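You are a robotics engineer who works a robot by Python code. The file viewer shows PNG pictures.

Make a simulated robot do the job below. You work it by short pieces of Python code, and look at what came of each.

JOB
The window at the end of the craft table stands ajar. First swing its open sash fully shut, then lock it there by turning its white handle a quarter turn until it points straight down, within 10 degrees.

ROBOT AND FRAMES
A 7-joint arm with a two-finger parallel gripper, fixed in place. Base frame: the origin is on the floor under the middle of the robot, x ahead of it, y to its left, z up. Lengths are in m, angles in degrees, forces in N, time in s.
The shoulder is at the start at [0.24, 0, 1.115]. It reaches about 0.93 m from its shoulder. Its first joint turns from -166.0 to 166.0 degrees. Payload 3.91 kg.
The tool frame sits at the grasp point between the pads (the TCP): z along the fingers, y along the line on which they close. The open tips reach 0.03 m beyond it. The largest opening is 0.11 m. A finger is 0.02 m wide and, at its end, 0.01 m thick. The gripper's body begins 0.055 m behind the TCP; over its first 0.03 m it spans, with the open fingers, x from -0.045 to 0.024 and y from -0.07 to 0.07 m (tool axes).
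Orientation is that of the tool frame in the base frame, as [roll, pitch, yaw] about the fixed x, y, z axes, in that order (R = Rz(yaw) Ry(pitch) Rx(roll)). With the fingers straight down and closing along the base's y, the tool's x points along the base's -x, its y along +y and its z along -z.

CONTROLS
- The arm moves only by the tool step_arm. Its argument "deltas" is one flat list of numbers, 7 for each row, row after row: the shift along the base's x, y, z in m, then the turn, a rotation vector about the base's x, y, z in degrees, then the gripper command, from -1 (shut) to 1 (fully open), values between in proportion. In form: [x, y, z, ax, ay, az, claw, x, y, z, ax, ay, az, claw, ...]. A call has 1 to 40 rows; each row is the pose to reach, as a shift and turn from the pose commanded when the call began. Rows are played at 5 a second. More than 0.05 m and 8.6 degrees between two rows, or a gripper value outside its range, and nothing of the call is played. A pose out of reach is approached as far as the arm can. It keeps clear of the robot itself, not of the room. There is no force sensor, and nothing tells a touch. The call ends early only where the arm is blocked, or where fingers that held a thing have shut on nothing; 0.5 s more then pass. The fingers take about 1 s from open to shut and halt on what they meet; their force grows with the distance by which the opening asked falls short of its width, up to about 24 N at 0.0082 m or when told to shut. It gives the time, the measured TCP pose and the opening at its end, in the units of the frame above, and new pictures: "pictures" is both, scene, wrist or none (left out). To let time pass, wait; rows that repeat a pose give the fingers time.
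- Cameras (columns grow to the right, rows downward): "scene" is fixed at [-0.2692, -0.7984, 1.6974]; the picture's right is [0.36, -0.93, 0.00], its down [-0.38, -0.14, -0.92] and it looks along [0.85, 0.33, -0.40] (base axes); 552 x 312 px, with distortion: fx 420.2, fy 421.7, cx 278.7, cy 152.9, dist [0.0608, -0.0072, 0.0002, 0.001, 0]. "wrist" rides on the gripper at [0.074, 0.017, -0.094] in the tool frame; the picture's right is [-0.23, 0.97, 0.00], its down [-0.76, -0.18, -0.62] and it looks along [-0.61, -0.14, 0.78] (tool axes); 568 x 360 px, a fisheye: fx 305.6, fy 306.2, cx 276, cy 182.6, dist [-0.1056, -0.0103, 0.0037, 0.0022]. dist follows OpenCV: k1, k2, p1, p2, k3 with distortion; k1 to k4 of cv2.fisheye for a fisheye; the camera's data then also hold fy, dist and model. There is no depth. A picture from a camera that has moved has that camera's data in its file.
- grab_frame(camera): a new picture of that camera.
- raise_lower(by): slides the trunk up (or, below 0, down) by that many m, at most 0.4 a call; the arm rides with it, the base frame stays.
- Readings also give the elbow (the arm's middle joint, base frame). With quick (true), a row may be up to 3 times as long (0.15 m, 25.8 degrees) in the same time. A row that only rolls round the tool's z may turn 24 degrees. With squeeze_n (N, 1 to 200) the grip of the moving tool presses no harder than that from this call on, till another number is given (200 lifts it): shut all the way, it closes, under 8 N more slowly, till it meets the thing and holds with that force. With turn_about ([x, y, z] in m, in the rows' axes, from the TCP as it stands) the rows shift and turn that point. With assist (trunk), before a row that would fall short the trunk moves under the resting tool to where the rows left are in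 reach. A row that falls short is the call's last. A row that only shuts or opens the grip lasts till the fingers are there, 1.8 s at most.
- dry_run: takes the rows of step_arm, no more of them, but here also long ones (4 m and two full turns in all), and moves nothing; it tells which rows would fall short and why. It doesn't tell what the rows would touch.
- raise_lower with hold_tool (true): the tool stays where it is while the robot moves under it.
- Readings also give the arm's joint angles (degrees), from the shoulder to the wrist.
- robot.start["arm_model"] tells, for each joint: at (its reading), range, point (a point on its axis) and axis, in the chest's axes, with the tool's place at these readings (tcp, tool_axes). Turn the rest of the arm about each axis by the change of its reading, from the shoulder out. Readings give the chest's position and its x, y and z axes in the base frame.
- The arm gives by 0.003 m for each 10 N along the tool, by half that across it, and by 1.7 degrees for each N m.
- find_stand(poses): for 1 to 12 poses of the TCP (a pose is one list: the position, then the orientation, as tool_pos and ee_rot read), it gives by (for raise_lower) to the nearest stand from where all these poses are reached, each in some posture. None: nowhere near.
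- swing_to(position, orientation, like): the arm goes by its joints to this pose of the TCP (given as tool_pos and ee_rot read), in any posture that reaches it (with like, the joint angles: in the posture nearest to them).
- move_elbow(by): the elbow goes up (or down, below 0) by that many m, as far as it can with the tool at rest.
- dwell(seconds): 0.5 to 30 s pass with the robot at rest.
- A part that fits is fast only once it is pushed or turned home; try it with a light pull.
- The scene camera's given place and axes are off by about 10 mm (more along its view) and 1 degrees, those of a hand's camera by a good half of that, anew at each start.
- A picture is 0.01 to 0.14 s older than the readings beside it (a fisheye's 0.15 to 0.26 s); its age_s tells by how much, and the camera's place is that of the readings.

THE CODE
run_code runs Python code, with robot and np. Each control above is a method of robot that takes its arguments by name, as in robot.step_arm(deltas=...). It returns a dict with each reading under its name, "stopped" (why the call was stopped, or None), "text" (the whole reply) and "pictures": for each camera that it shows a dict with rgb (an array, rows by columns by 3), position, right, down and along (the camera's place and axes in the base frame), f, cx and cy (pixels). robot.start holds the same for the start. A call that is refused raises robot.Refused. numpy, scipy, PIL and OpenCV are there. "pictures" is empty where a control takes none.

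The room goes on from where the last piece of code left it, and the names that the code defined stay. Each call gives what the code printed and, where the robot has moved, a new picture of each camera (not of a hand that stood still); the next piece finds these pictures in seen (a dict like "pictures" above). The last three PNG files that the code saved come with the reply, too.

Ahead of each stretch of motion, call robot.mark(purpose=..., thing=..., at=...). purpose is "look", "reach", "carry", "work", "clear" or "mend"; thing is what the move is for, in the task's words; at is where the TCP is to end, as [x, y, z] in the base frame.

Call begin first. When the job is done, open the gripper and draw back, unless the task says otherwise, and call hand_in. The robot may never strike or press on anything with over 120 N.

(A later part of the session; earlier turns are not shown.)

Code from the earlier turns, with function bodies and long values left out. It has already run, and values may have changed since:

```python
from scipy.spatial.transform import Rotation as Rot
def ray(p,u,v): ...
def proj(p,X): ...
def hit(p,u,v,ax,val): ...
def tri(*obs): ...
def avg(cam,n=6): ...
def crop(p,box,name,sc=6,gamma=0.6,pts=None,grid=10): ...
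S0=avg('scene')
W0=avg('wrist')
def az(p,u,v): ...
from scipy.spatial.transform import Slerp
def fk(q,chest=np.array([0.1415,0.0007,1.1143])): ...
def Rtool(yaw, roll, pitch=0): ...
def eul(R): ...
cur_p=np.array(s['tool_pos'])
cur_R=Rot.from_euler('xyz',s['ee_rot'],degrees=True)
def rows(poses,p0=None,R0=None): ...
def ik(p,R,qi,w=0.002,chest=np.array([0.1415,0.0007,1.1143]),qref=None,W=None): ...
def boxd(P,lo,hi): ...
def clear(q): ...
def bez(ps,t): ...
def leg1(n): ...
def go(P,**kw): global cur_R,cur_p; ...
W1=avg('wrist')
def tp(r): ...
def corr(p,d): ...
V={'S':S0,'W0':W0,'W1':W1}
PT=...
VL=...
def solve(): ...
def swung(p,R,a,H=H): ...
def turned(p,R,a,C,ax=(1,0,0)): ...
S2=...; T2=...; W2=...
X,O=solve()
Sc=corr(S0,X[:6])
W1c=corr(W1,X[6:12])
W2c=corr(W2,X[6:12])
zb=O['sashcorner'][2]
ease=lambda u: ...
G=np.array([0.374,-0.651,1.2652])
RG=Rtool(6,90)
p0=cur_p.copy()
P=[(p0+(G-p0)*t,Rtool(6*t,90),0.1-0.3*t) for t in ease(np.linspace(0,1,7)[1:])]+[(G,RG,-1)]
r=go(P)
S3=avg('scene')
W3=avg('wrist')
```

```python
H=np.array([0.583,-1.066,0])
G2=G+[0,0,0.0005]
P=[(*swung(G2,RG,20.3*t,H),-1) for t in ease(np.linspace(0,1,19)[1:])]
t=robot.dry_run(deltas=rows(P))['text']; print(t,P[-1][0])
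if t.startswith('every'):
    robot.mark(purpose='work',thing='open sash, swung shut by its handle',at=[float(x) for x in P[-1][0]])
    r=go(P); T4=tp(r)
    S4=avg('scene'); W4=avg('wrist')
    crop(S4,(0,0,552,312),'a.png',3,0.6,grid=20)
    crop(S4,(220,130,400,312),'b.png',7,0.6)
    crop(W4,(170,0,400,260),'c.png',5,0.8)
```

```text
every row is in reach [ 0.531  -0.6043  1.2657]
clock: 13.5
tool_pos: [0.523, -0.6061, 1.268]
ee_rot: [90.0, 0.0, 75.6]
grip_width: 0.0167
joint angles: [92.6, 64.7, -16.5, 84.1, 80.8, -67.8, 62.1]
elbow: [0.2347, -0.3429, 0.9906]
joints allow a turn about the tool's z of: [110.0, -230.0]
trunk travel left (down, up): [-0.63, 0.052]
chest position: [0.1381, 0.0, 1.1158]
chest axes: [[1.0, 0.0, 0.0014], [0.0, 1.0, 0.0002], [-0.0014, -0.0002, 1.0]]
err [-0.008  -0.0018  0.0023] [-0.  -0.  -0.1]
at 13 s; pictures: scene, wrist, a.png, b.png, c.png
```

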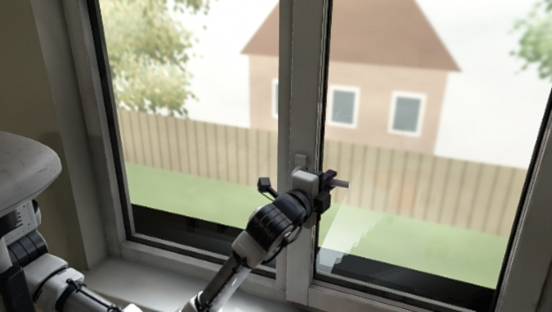

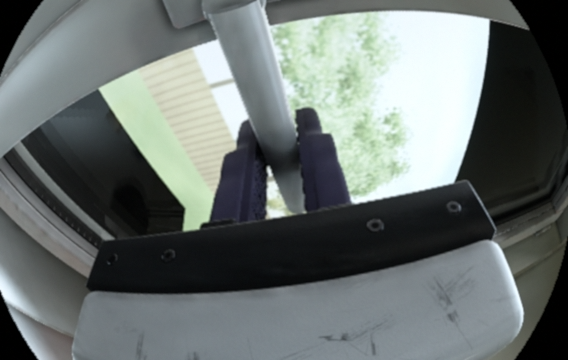

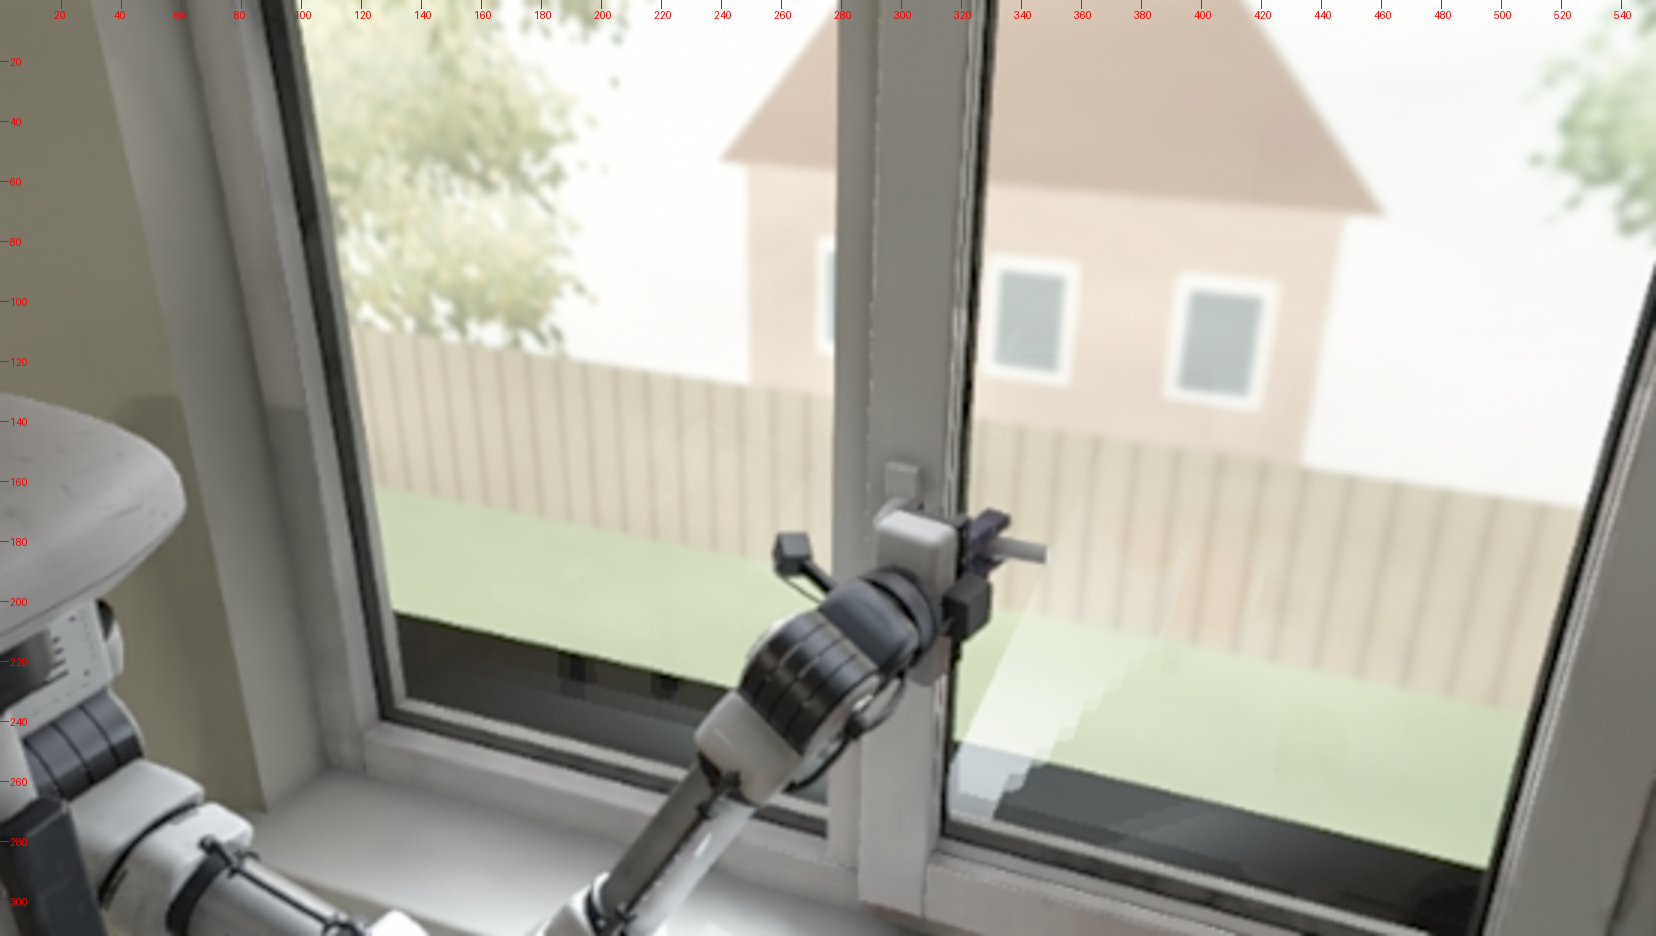

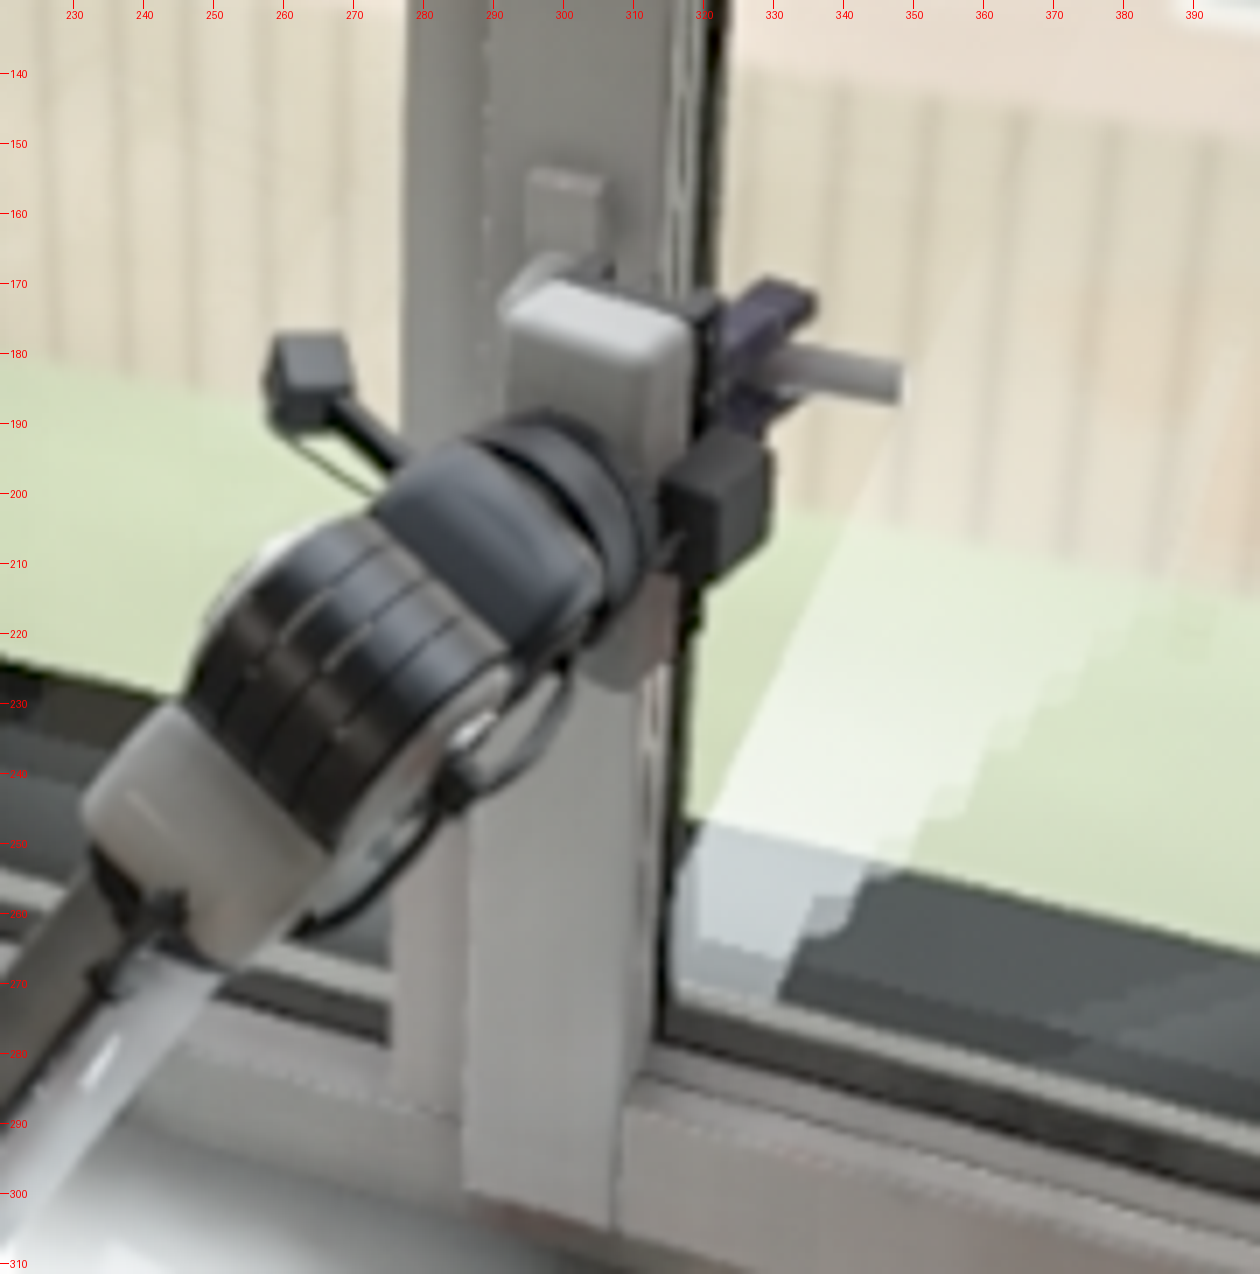

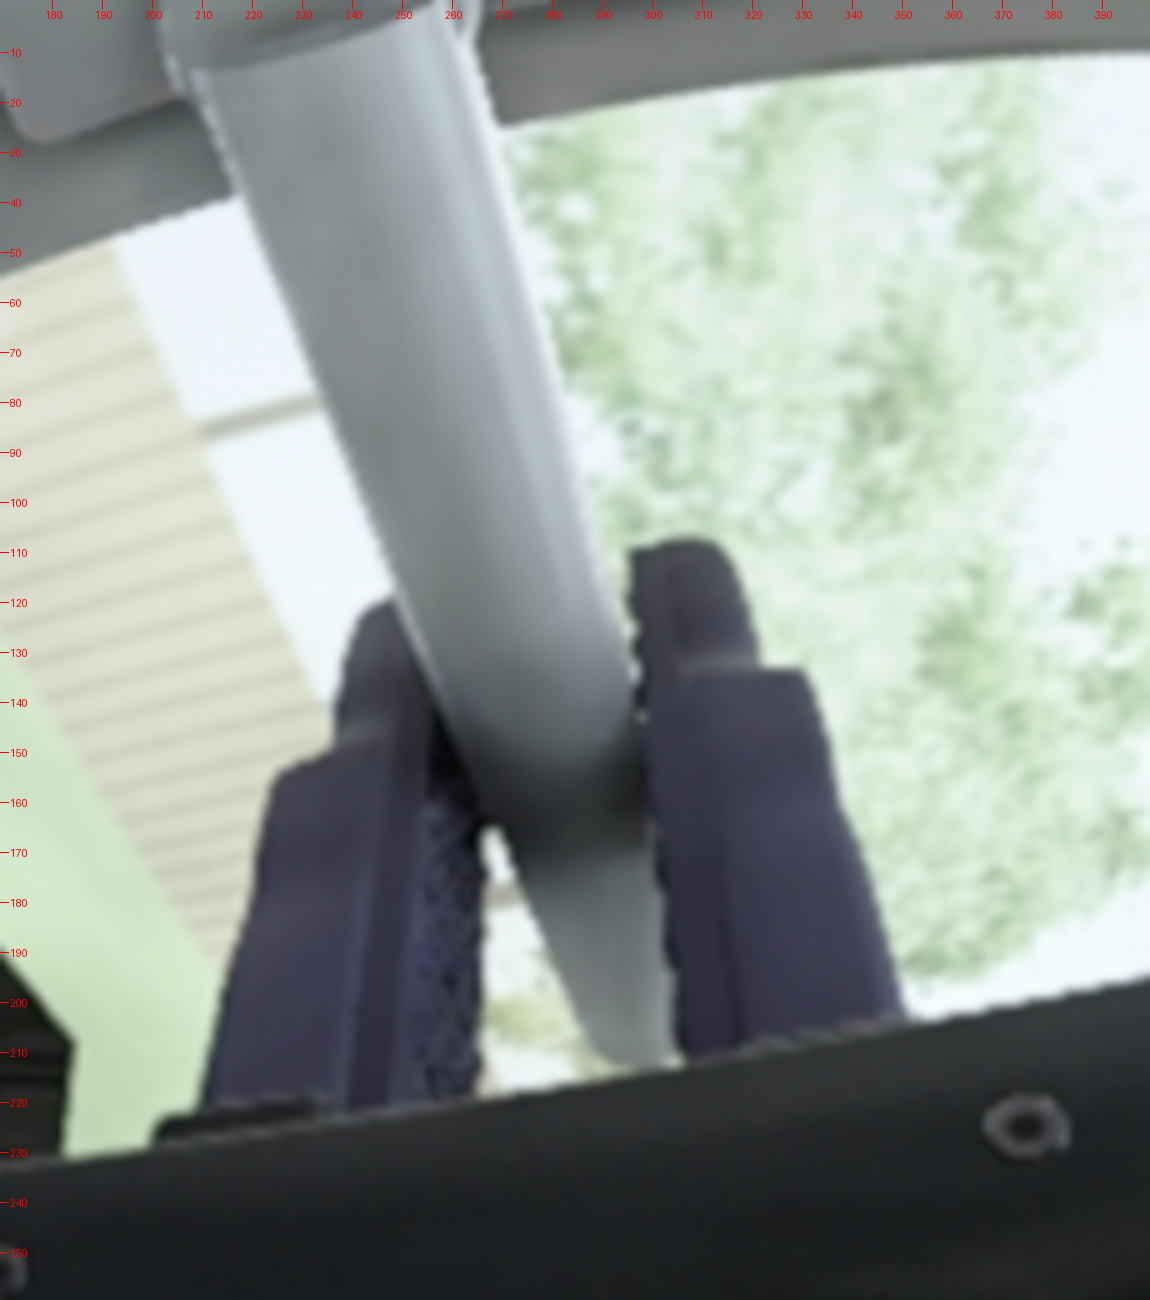

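```python
from scipy.ndimage import map_coordinates, gaussian_filter1d
def edge(p,a,b,sign,n=30,w=3):
    g=p['rgb'].mean(2); a=np.array(a,float); b=np.array(b,float); d=(b-a)/np.linalg.norm(b-a); nn=np.array([-d[1],d[0]])
    out=[]; ss=np.arange(-w-1,w+1.01,.1)
    for t in np.linspace(0,1,n):
        c=a+(b-a)*t; v=0
        for o in (-1,0,1):
            Q=c+o*d+ss[:,None]*nn; v=v+map_coordinates(g,[Q[:,1],Q[:,0]],order=3,mode='nearest')
        dv=sign*gaussian_filter1d(v,5,order=1); i=10+np.argmax(dv[10:-10]); out.append(c+ss[i]*nn)
    return np.array(out)
allp=[]
for name,im,a,b,sg,z in [('sash gasket front',S4,(320,279.3),(440,309),1,.926),('sash gasket back',S4,(320,275.5),(455,309),-1,.926),('sash back',S4,(345,276),(480,309),1,.926),
   ('frame back',S0,(306,276.5),(425,308.5),1,.871),('fixed gasket front',S2,(132,240.7),(235,268),1,.874),('fixed gasket back',S2,(136,237.5),(235,263),-1,.874),('fixed back',S2,(140,233.5),(232,257),1,.871)]:
    e=edge(im,a,b,sg,w=2.5); allp+=list(e)
    Q=np.array([hit(Sc,*uv,2,z) for uv in e]); k=np.polyfit(Q[:,1],Q[:,0],1)
    print(name,round(np.degrees(np.arctan(-k[0])),2),np.polyval(k,[-.539]),np.std(Q[:,0]-np.polyval(k,Q[:,1])).round(4))
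print('rosetop',hit(Sc,300,156,2,O['rosetop'][2]),'tip',hit(Sc,347.5,185,2,O['tip'][2]),'corner',hit(Sc,286,299.5,2,zb))
for n in ('hub','tip','rosetop','sashcorner'):
    print(n,[swung(O[n],RG,a,H)[0] for a in (19.3,)])
crop(S4,(260,250,520,312),'a.png',6,0.6,pts=allp)
crop(W4,(0,90,170,330),'b.png',6,0.5)
crop(W4,(430,0,568,300),'c.png',5,0.5)
```

```text
sash gasket front 2.07 [0.6108] 0.0034
sash gasket back 0.37 [0.6415] 0.0002
sash back 0.52 [0.6543] 0.0004
frame back 0.49 [0.6785] 0.0004
fixed gasket front 0.36 [0.6321] 0.0003
fixed gasket back 0.39 [0.6581] 0.0003
fixed back 0.23 [0.678] 0.0004
rosetop [ 0.5661 -0.5357  1.2992] tip [ 0.5342 -0.6533  1.266 ] corner [ 0.5769 -0.5072  0.8666]
hub [array([ 0.5287, -0.534 ,  1.267 ])]
tip [array([ 0.5324, -0.6563,  1.266 ])]
rosetop [array([ 0.5643, -0.5353,  1.2992])]
sashcorner [array([ 0.5772, -0.5079,  0.8666])]
at 13 s; pictures: a.png, b.png, c.png
```

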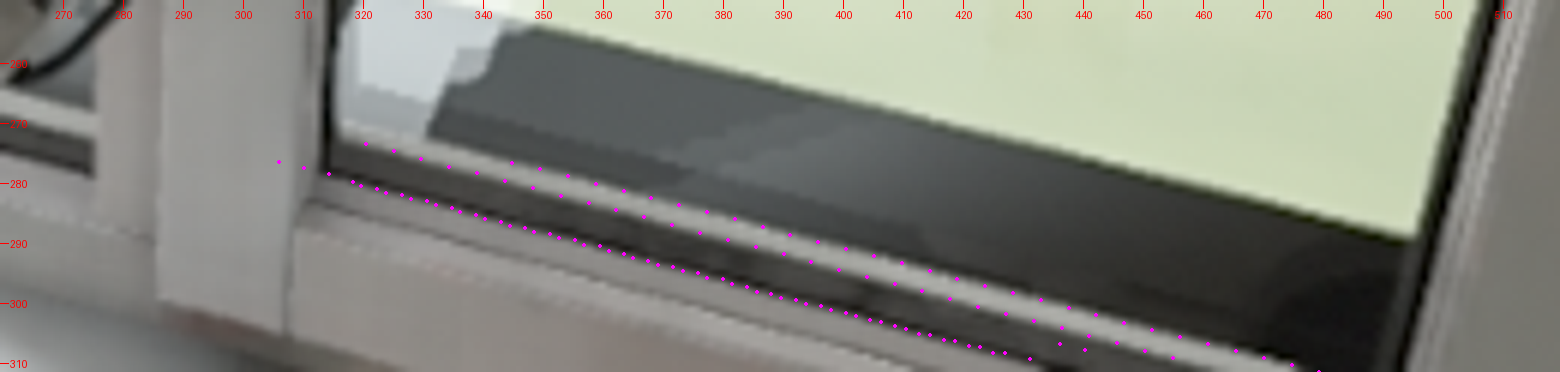

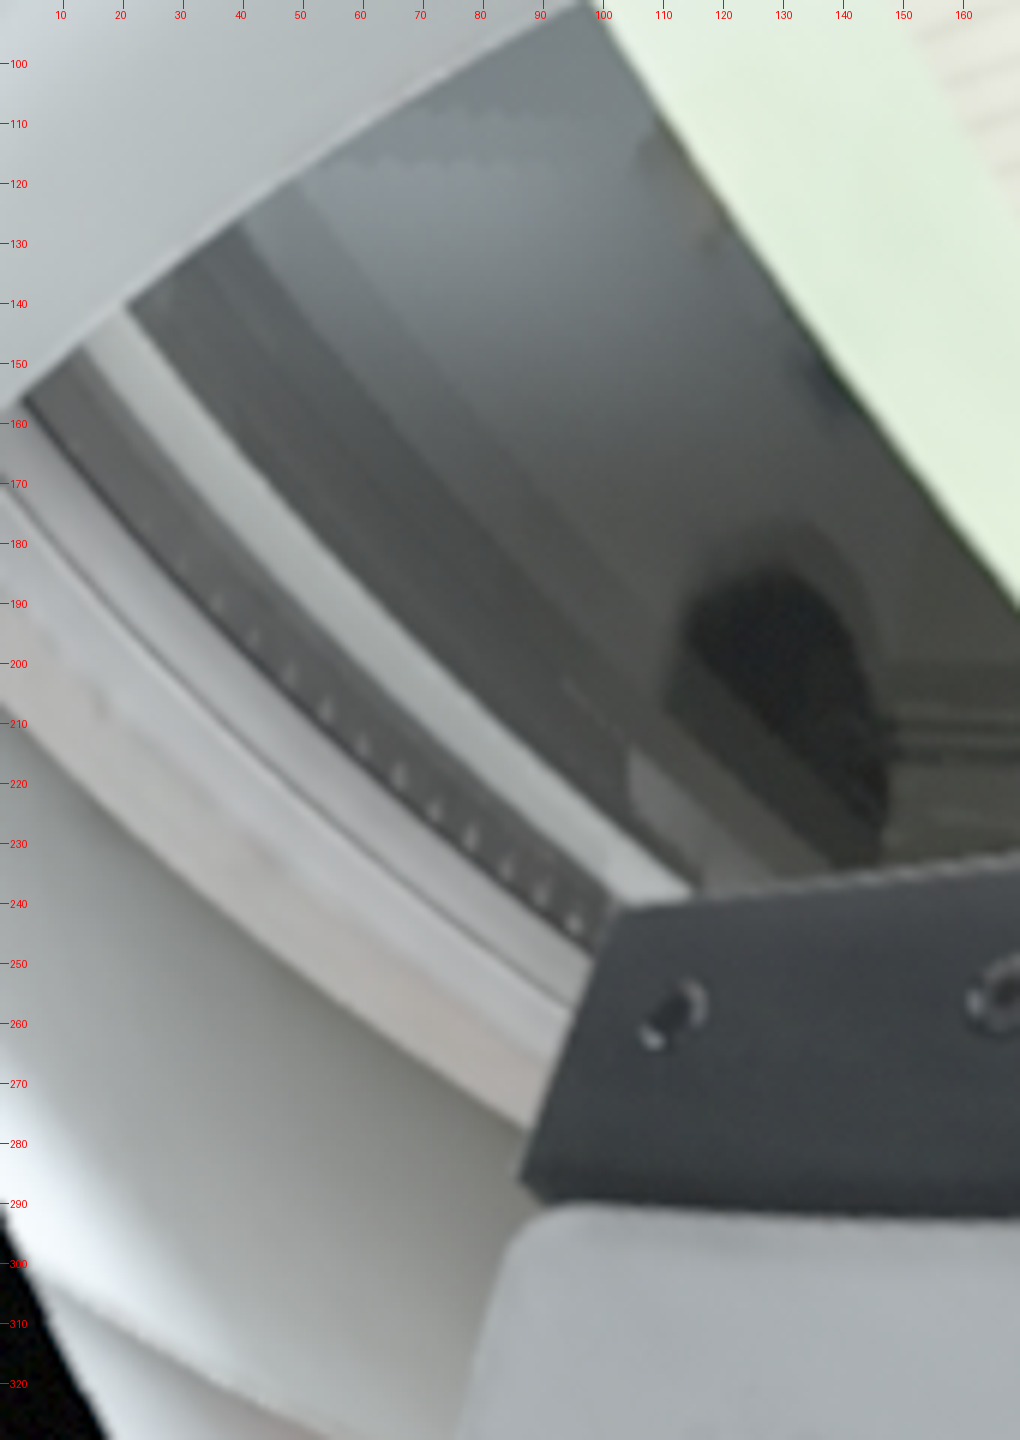

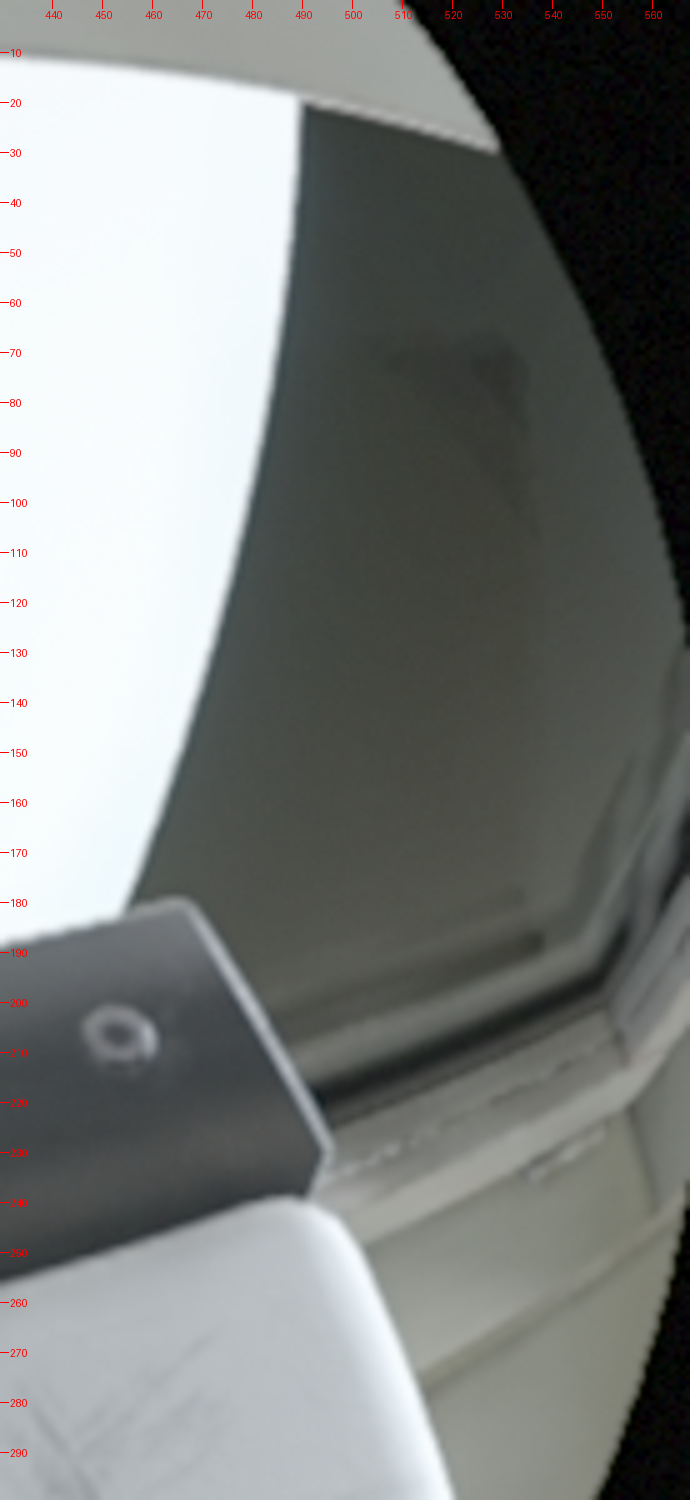

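```python
C=np.array([0.53,-0.5348,1.2676])+[0,0.0012,-0.002]
pA=cur_p.copy(); RA=cur_R
n=20; u=np.linspace(0,1,n+1); v=np.minimum(1,np.minimum((u[:-1]+.5/n)/.2,(1-u[:-1]-.5/n)/.25)); ts=np.cumsum(v)/v.sum()
P=[]
for t in ts:
    p,R=turned(pA,RA,90*t,C); P.append((p-np.array([0.004,0,0])*np.clip((t-.75)/.25,0,1),R,-1))
t=robot.dry_run(deltas=rows(P))['text']; print(t,P[-1][0])
if t.startswith('every'):
    robot.mark(purpose='work',thing='white handle, turned a quarter turn down',at=[float(x) for x in P[-1][0]])
    r=go(P); T5=tp(r)
    S5=avg('scene'); W5=avg('wrist')
    crop(S5,(220,130,400,312),'b.png',7,0.6)
    crop(W5,(170,0,400,260),'c.png',5,0.8)
```

```text
every row is in reach [ 0.527  -0.5337  1.1949]
clock: 17.6
tool_pos: [0.5246, -0.5447, 1.1983]
ee_rot: [173.6, -76.0, 4.7]
grip_width: 0.019
joint angles: [93.4, 60.3, -17.1, 90.1, 84.4, -85.8, 149.6]
elbow: [0.2296, -0.3302, 0.9668]
joints allow a turn about the tool's z of: [20.0, -320.0]
trunk travel left (down, up): [-0.63, 0.052]
chest position: [0.1401, -0.0012, 1.1157]
chest axes: [[1.0, 0.0, 0.0004], [0.0, 1.0, 0.0022], [-0.0004, -0.0022, 1.0]]
err [-0.0024 -0.011   0.0034] [-1.5502 -0.3634 -1.5061]
at 18 s; pictures: scene, wrist, b.png, c.png
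```

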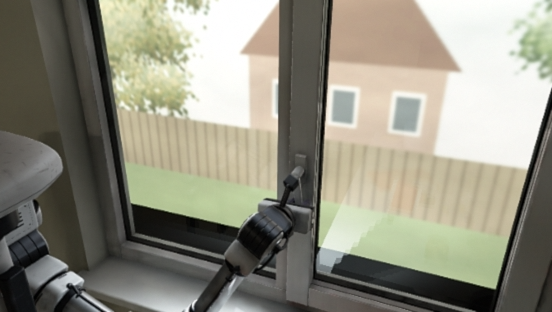

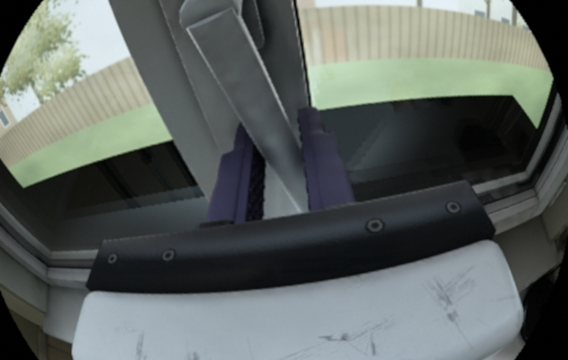

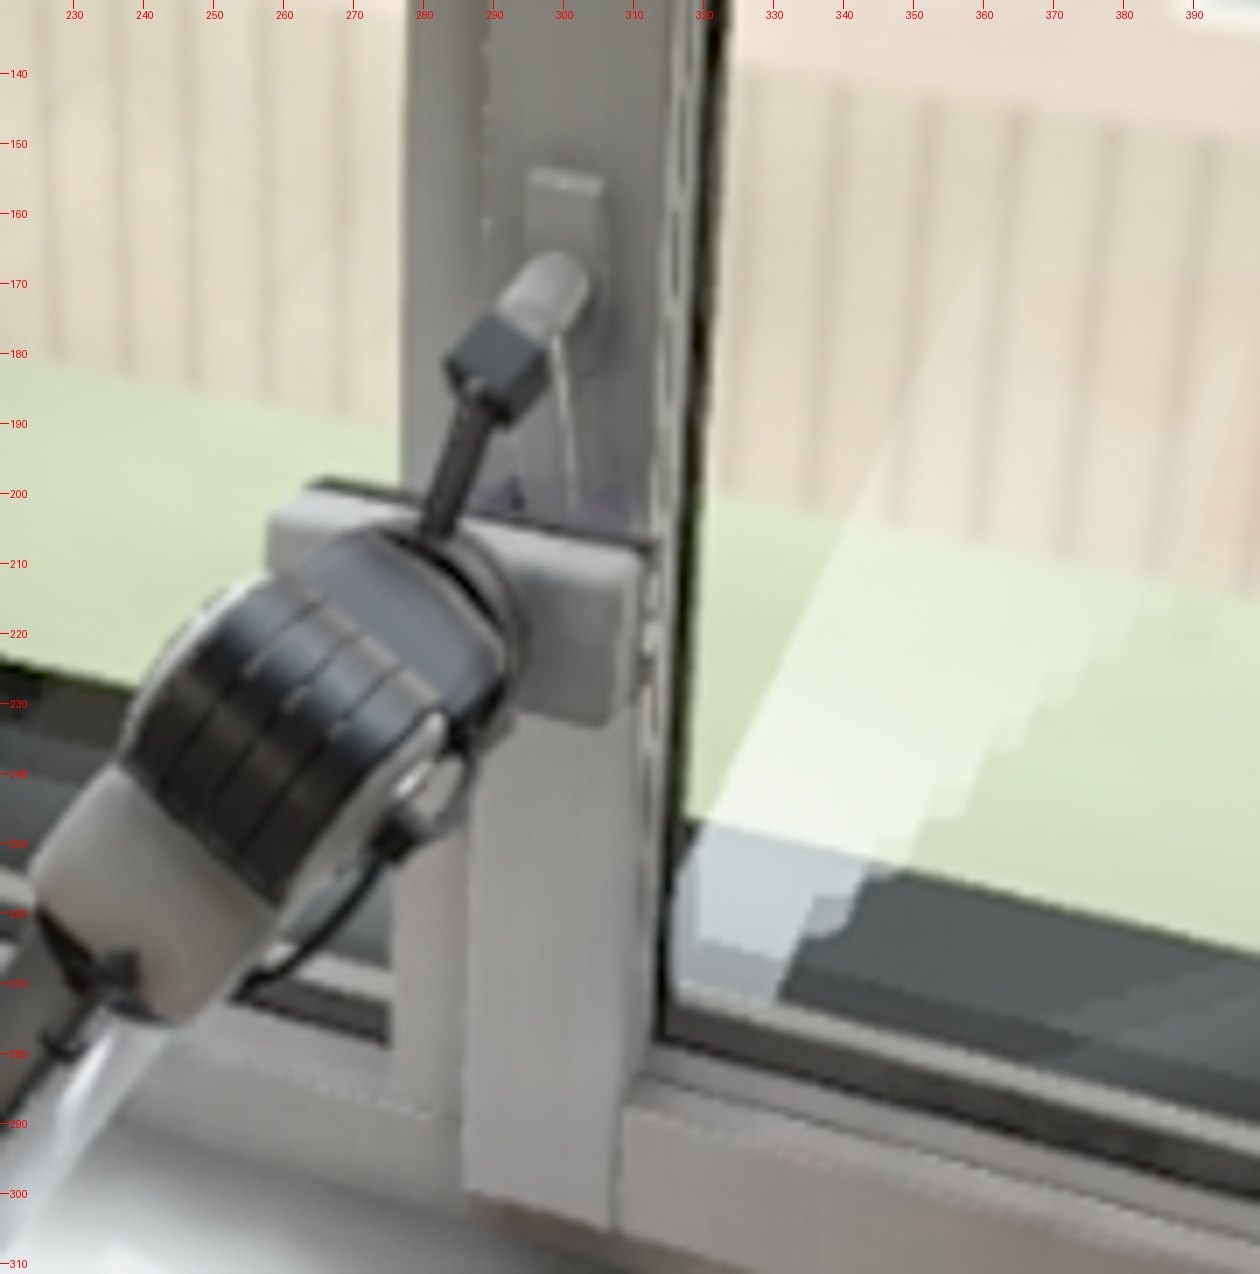

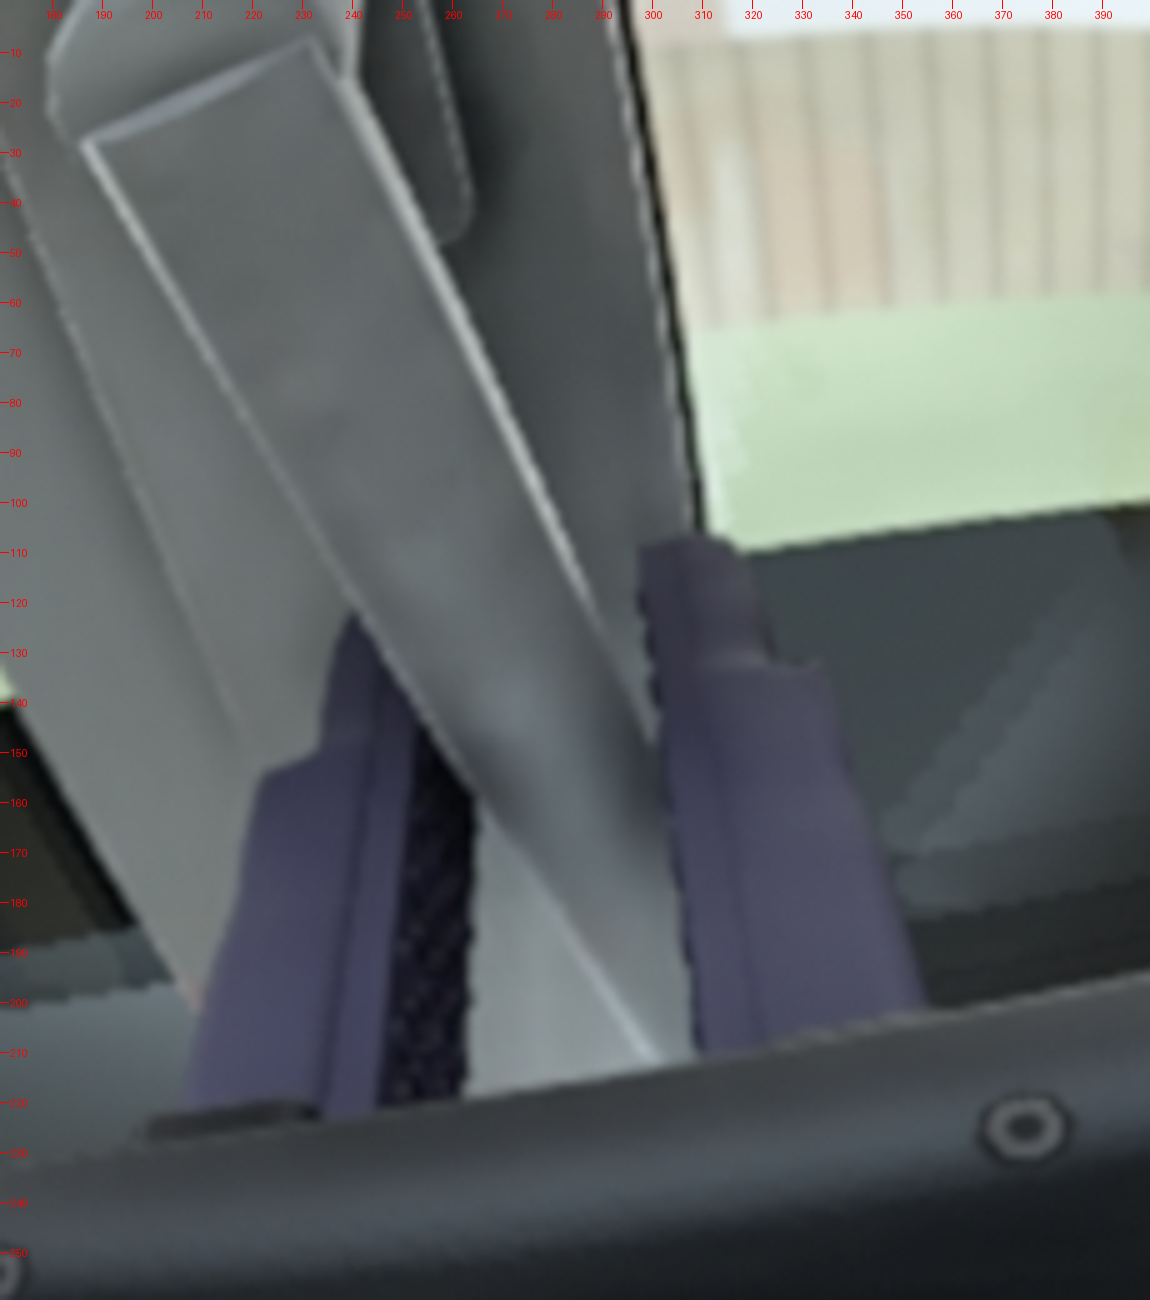

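```python
W5c=corr(W5,X[6:12])
for name,uvs in [('left',[(186,29),(240,120),(264,158),(300,211)]),('right',[(238,14),(265,70),(288,122),(300,147)])]:
    Q=np.array([hit(W5c,*uv,0,0.531) for uv in uvs]); k=np.polyfit(Q[:,2],Q[:,1],1); print(name,Q,np.degrees(np.arctan(k[0])),np.polyval(k,1.2672))
Q=np.array([hit(W5c,*uv,0,0.577) for uv in [(291,0),(301,60),(307,104)]]); print(Q)
Q=np.array([hit(W5c,*uv,0,0.577) for uv in [(171,32),(195,95),(218,148)]]); print(Q)
```

```text
left [[ 0.531  -0.5259  1.2647]
 [ 0.531  -0.5322  1.2215]
 [ 0.531  -0.5363  1.1977]
 [ 0.531  -0.5459  1.1495]] 9.822410287878913 -0.524889950245083
right [[ 0.531  -0.543   1.2647]
 [ 0.531  -0.5464  1.2413]
 [ 0.531  -0.5499  1.2157]
 [ 0.531  -0.5525  1.2004]] 8.342091247620319 -0.542552211716928
[[ 0.577  -0.5622  1.2509]
 [ 0.577  -0.5613  1.2156]
 [ 0.577  -0.5604  1.1856]]
[[ 0.577  -0.5035  1.2504]
 [ 0.577  -0.5019  1.2085]
 [ 0.577  -0.5008  1.1647]]
at 18 s; pictures: none, as the robot has not moved
```

```python
P=[]
for a in (92,95,98,100,101):
    p,_=turned(pA,RA,a,C); _,R=turned(pA,RA,90+(a-90)*0.35,C); P.append((p-np.array([0.004,0,0]),R,-1))
t=robot.dry_run(deltas=rows(P))['text']; print(t,P[-1][0])
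def lever(W):
    return corr(W,X[6:12])
if t.startswith('every'):
    robot.mark(purpose='work',thing='white handle, turned until it points straight down',at=[float(x) for x in P[-1][0]])
    r=go(P); T6=tp(r)
    S6=avg('scene'); W6=avg('wrist')
    crop(S6,(220,130,400,312),'b.png',7,0.6)
    crop(W6,(170,0,400,260),'c.png',5,0.8)
```

```text
every row is in reach [ 0.527  -0.5202  1.1962]
clock: 18.8
tool_pos: [0.5234, -0.5335, 1.1961]
ee_rot: [-168.3, -75.9, -12.7]
grip_width: 0.0178
joint angles: [93.2, 59.5, -16.7, 91.9, 85.0, -86.8, 154.7]
elbow: [0.2287, -0.3282, 0.961]
joints allow a turn about the tool's z of: [10.0, -320.0]
trunk travel left (down, up): [-0.63, 0.052]
chest position: [0.1397, -0.0045, 1.1151]
chest axes: [[1.0, 0.0, 0.0002], [0.0, 1.0, 0.0031], [-0.0002, -0.0031, 1.0]]
err [-0.0036 -0.0133 -0.0001] [-1.0239 -0.4688 -1.3712]
at 19 s; pictures: scene, wrist, b.png, c.png
```

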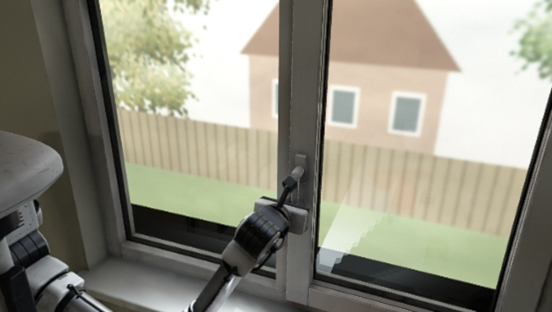

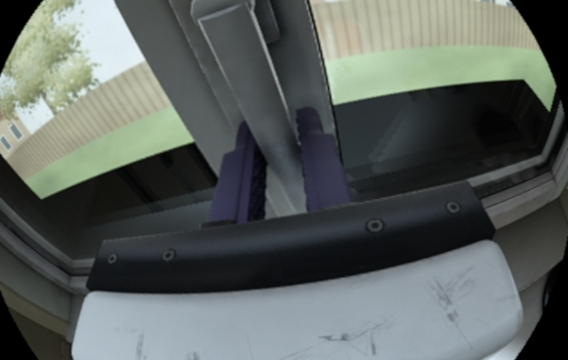

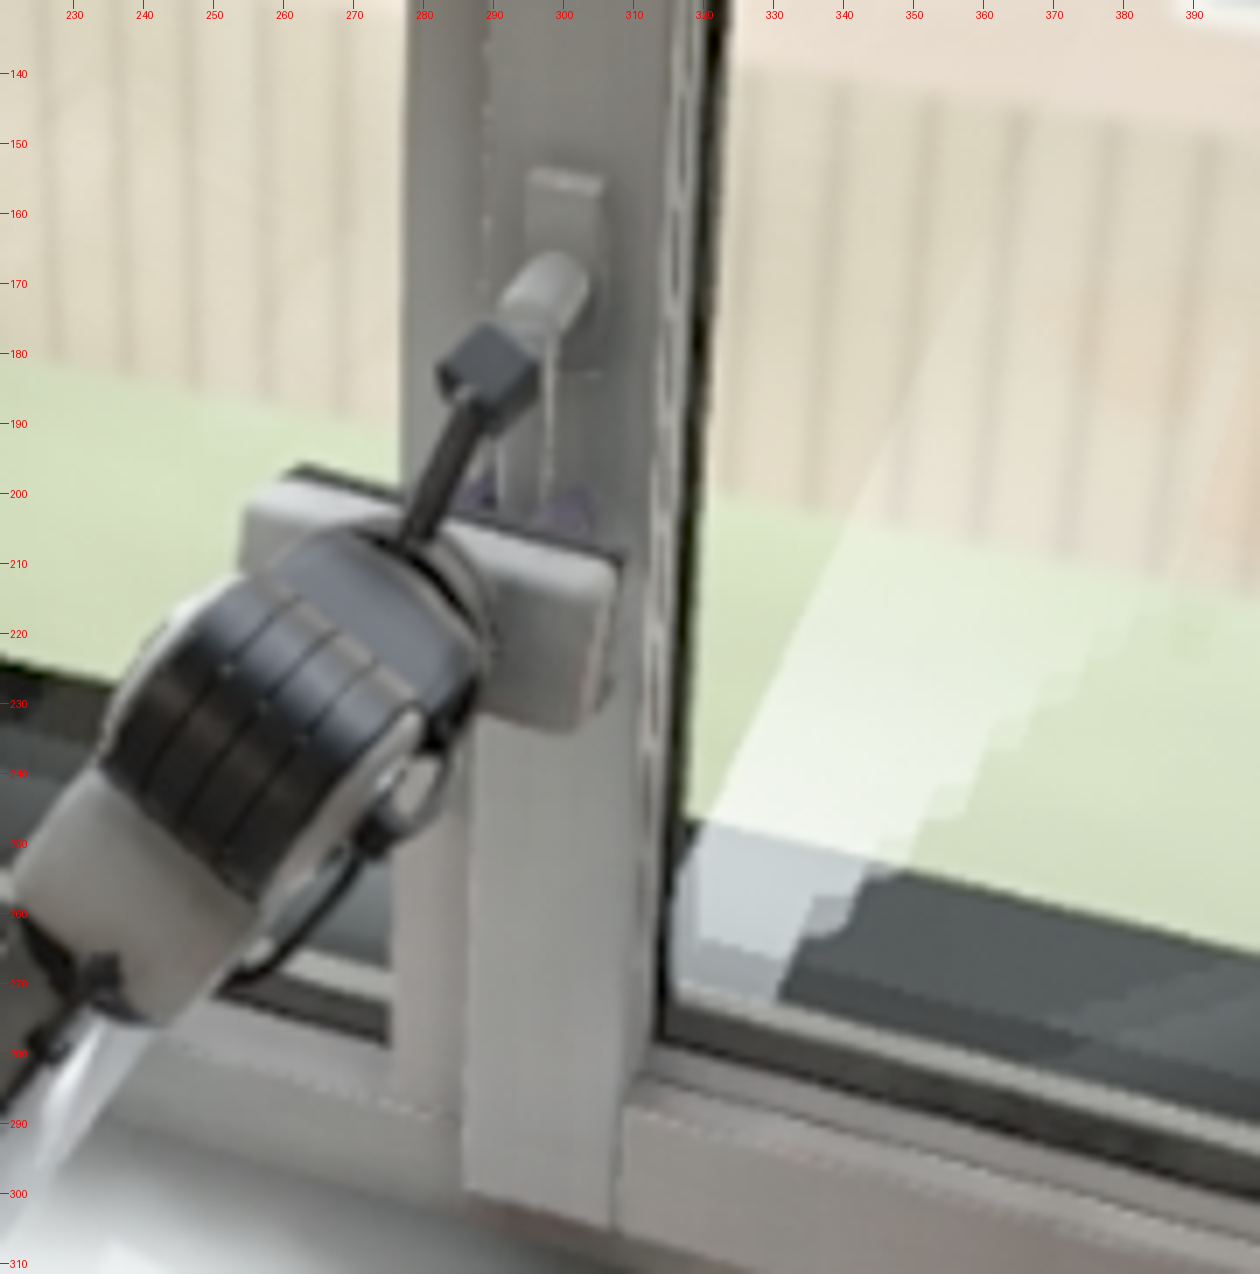

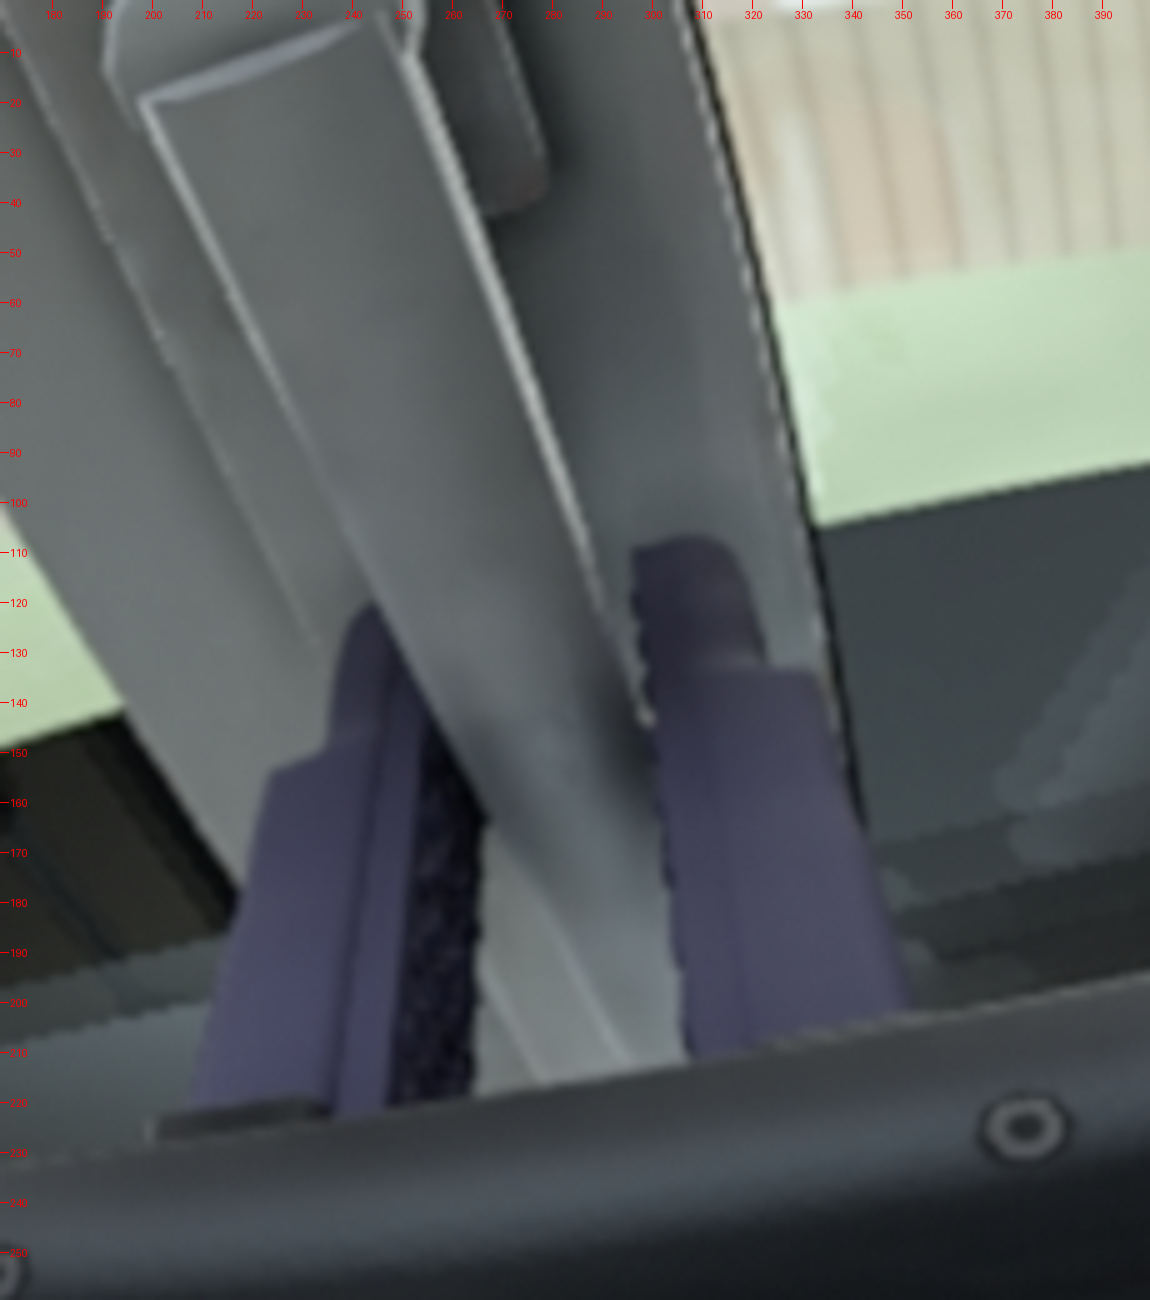

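```python
W6c=corr(W6,X[6:12])
for name,uvs,x in [('left',[(197.5,20),(220,69),(244,120),(294,211)],.531),('right',[(251,12),(272,68),(287,111),(298,143)],.531),('stile',[(305,0),(321,62),(333,123)],.577)]:
    Q=np.array([hit(W6c,*uv,0,x) for uv in uvs]); k=np.polyfit(Q[:,2],Q[:,1],1); print(name,np.degrees(np.arctan(k[0])))
def sashx(im):
    out=[]
    for a,b,sg in [((320,275.5),(455,309),-1),((345,276),(480,309),1)]:
        Q=np.array([hit(Sc,*uv,2,.926) for uv in edge(im,a,b,sg,w=2.5)]); k=np.polyfit(Q[:,1],Q[:,0],1)
        out+=[np.degrees(np.arctan(-k[0])),np.polyval(k,-.6)]
    return np.array(out)
_,Rd=turned(pA,RA,90.5,C)
sl=Slerp([0,1],Rot.concatenate([cur_R,Rd]))
pe=np.array([0.5195,-0.5315,1.1955])
P=[(np.array([0.525,-0.527,1.196]),sl(0.6),-1),(np.array([0.522,-0.531,1.1955]),Rd,-1),(pe,Rd,-1)]
robot.mark(purpose='work',thing='locked sash, tried with a light pull on its handle',at=[float(x) for x in pe])
r=go(P); S7=avg('scene')
for im in (S4,S5,S6,S7): print(sashx(im))
```

```text
left 1.7155607074492183
right 0.31223679429809226
stile -0.4497461546907403
clock: 19.7
tool_pos: [0.5215, -0.5324, 1.1956]
ee_rot: [-178.8, -75.7, -1.6]
grip_width: 0.017
joint angles: [93.3, 59.7, -16.6, 91.1, 85.5, -87.3, 151.5]
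elbow: [0.2327, -0.3297, 0.9629]
joints allow a turn about the tool's z of: [20.0, -320.0]
trunk travel left (down, up): [-0.63, 0.052]
chest position: [0.1395, -0.0004, 1.1157]
chest axes: [[1.0, 0.0, -0.0004], [0.0, 1.0, 0.0008], [0.0004, -0.0008, 1.0]]
err [ 0.002  -0.0009  0.0001] [-0.2036 -0.0022 -0.4372]
[0.3677 0.6419 0.5188 0.6549]
[0.3632 0.6419 0.5217 0.6549]
[0.3731 0.6418 0.5236 0.6549]
[0.5491 0.6405 0.9974 0.6528]
at 20 s; pictures: scene, wrist
```

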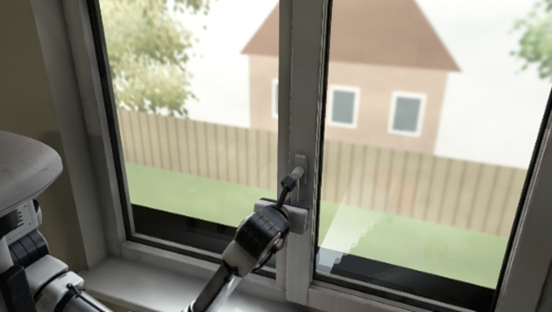

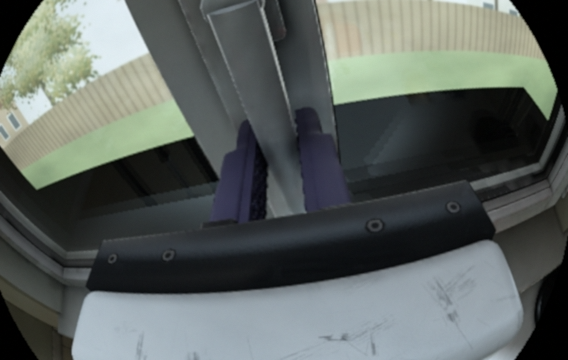

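```python
pe=np.array([0.516,-0.5322,1.1955])
robot.mark(purpose='work',thing='locked sash, tried with a light pull on its handle',at=[float(x) for x in pe])
r=go([((cur_p+pe)/2,Rd,-1),(pe,Rd,-1)]); S8=avg('scene')
for im in (S6,S7,S8): print(sashx(im))
```

```text
clock: 20.4
tool_pos: [0.5215, -0.5324, 1.1956]
ee_rot: [-178.8, -75.8, -1.4]
grip_width: 0.017
joint angles: [94.0, 59.9, -17.5, 91.0, 86.1, -86.7, 151.4]
elbow: [0.2284, -0.3292, 0.9639]
joints allow a turn about the tool's z of: [20.0, -320.0]
trunk travel left (down, up): [-0.63, 0.052]
chest position: [0.1399, -0.0004, 1.1159]
chest axes: [[1.0, 0.0, -0.0009], [0.0, 1.0, 0.0007], [0.0009, -0.0007, 1.0]]
err [ 0.0055 -0.0002  0.0001] [-0.2059 -0.1026 -0.2374]
[0.3731 0.6418 0.5236 0.6549]
[0.5491 0.6405 0.9974 0.6528]
[0.5381 0.6405 0.7282 0.6535]
at 20 s; pictures: scene, wrist
```

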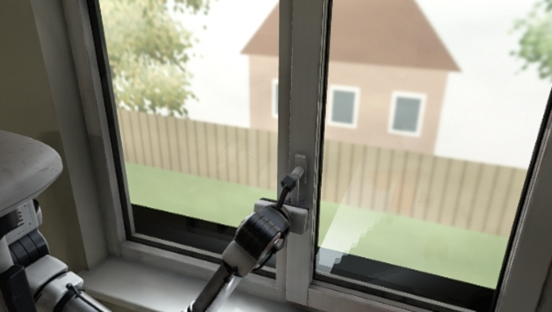

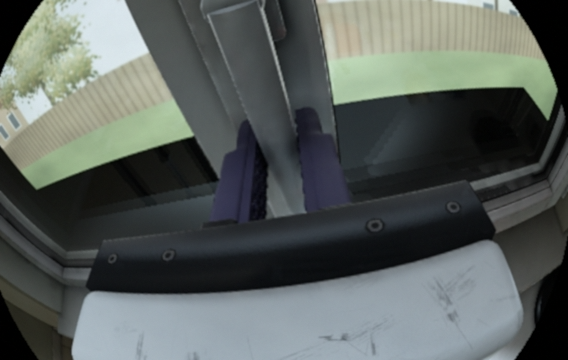

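```python
ps=np.array([0.525,-0.5322,1.1955]); pend=np.array([0.41,-0.525,1.222])
P=[((cur_p+ps)/2,Rd,-1),(ps,Rd,-1),(ps,Rd,0)]+[(ps+(pend-ps)*t,Rd,min(1,1.3*t)) for t in ease(np.linspace(0,1,8)[1:])]
t=robot.dry_run(deltas=rows(P))['text']; print(t)
if t.startswith('every'):
    robot.mark(purpose='clear',thing='white handle',at=[float(x) for x in pend])
    r=go(P); S9=avg('scene'); W9=avg('wrist')
    print(sashx(S6),sashx(S9))
    crop(S9,(220,130,400,312),'b.png',7,0.6)
    crop(W9,(170,0,400,260),'c.png',5,0.8)
```

```text
every row is in reach
clock: 23.2
tool_pos: [0.4109, -0.5246, 1.2225]
ee_rot: [-178.8, -75.8, -1.1]
grip_width: 0.1095
joint angles: [102.1, 61.3, -12.1, 92.4, 93.9, -96.0, 152.3]
elbow: [0.1774, -0.3276, 0.9726]
joints allow a turn about the tool's z of: [20.0, -320.0]
trunk travel left (down, up): [-0.63, 0.052]
chest position: [0.1409, -0.0013, 1.1157]
chest axes: [[1.0, 0.0, 0.0], [0.0, 1.0, 0.0], [0.0, 0.0, 1.0]]
err [0.0009 0.0004 0.0005] [-0.2056 -0.1031  0.0626]
[0.3731 0.6418 0.5236 0.6549] [0.3632 0.6419 0.5188 0.6549]
at 23 s; pictures: scene, wrist, b.png, c.png
```

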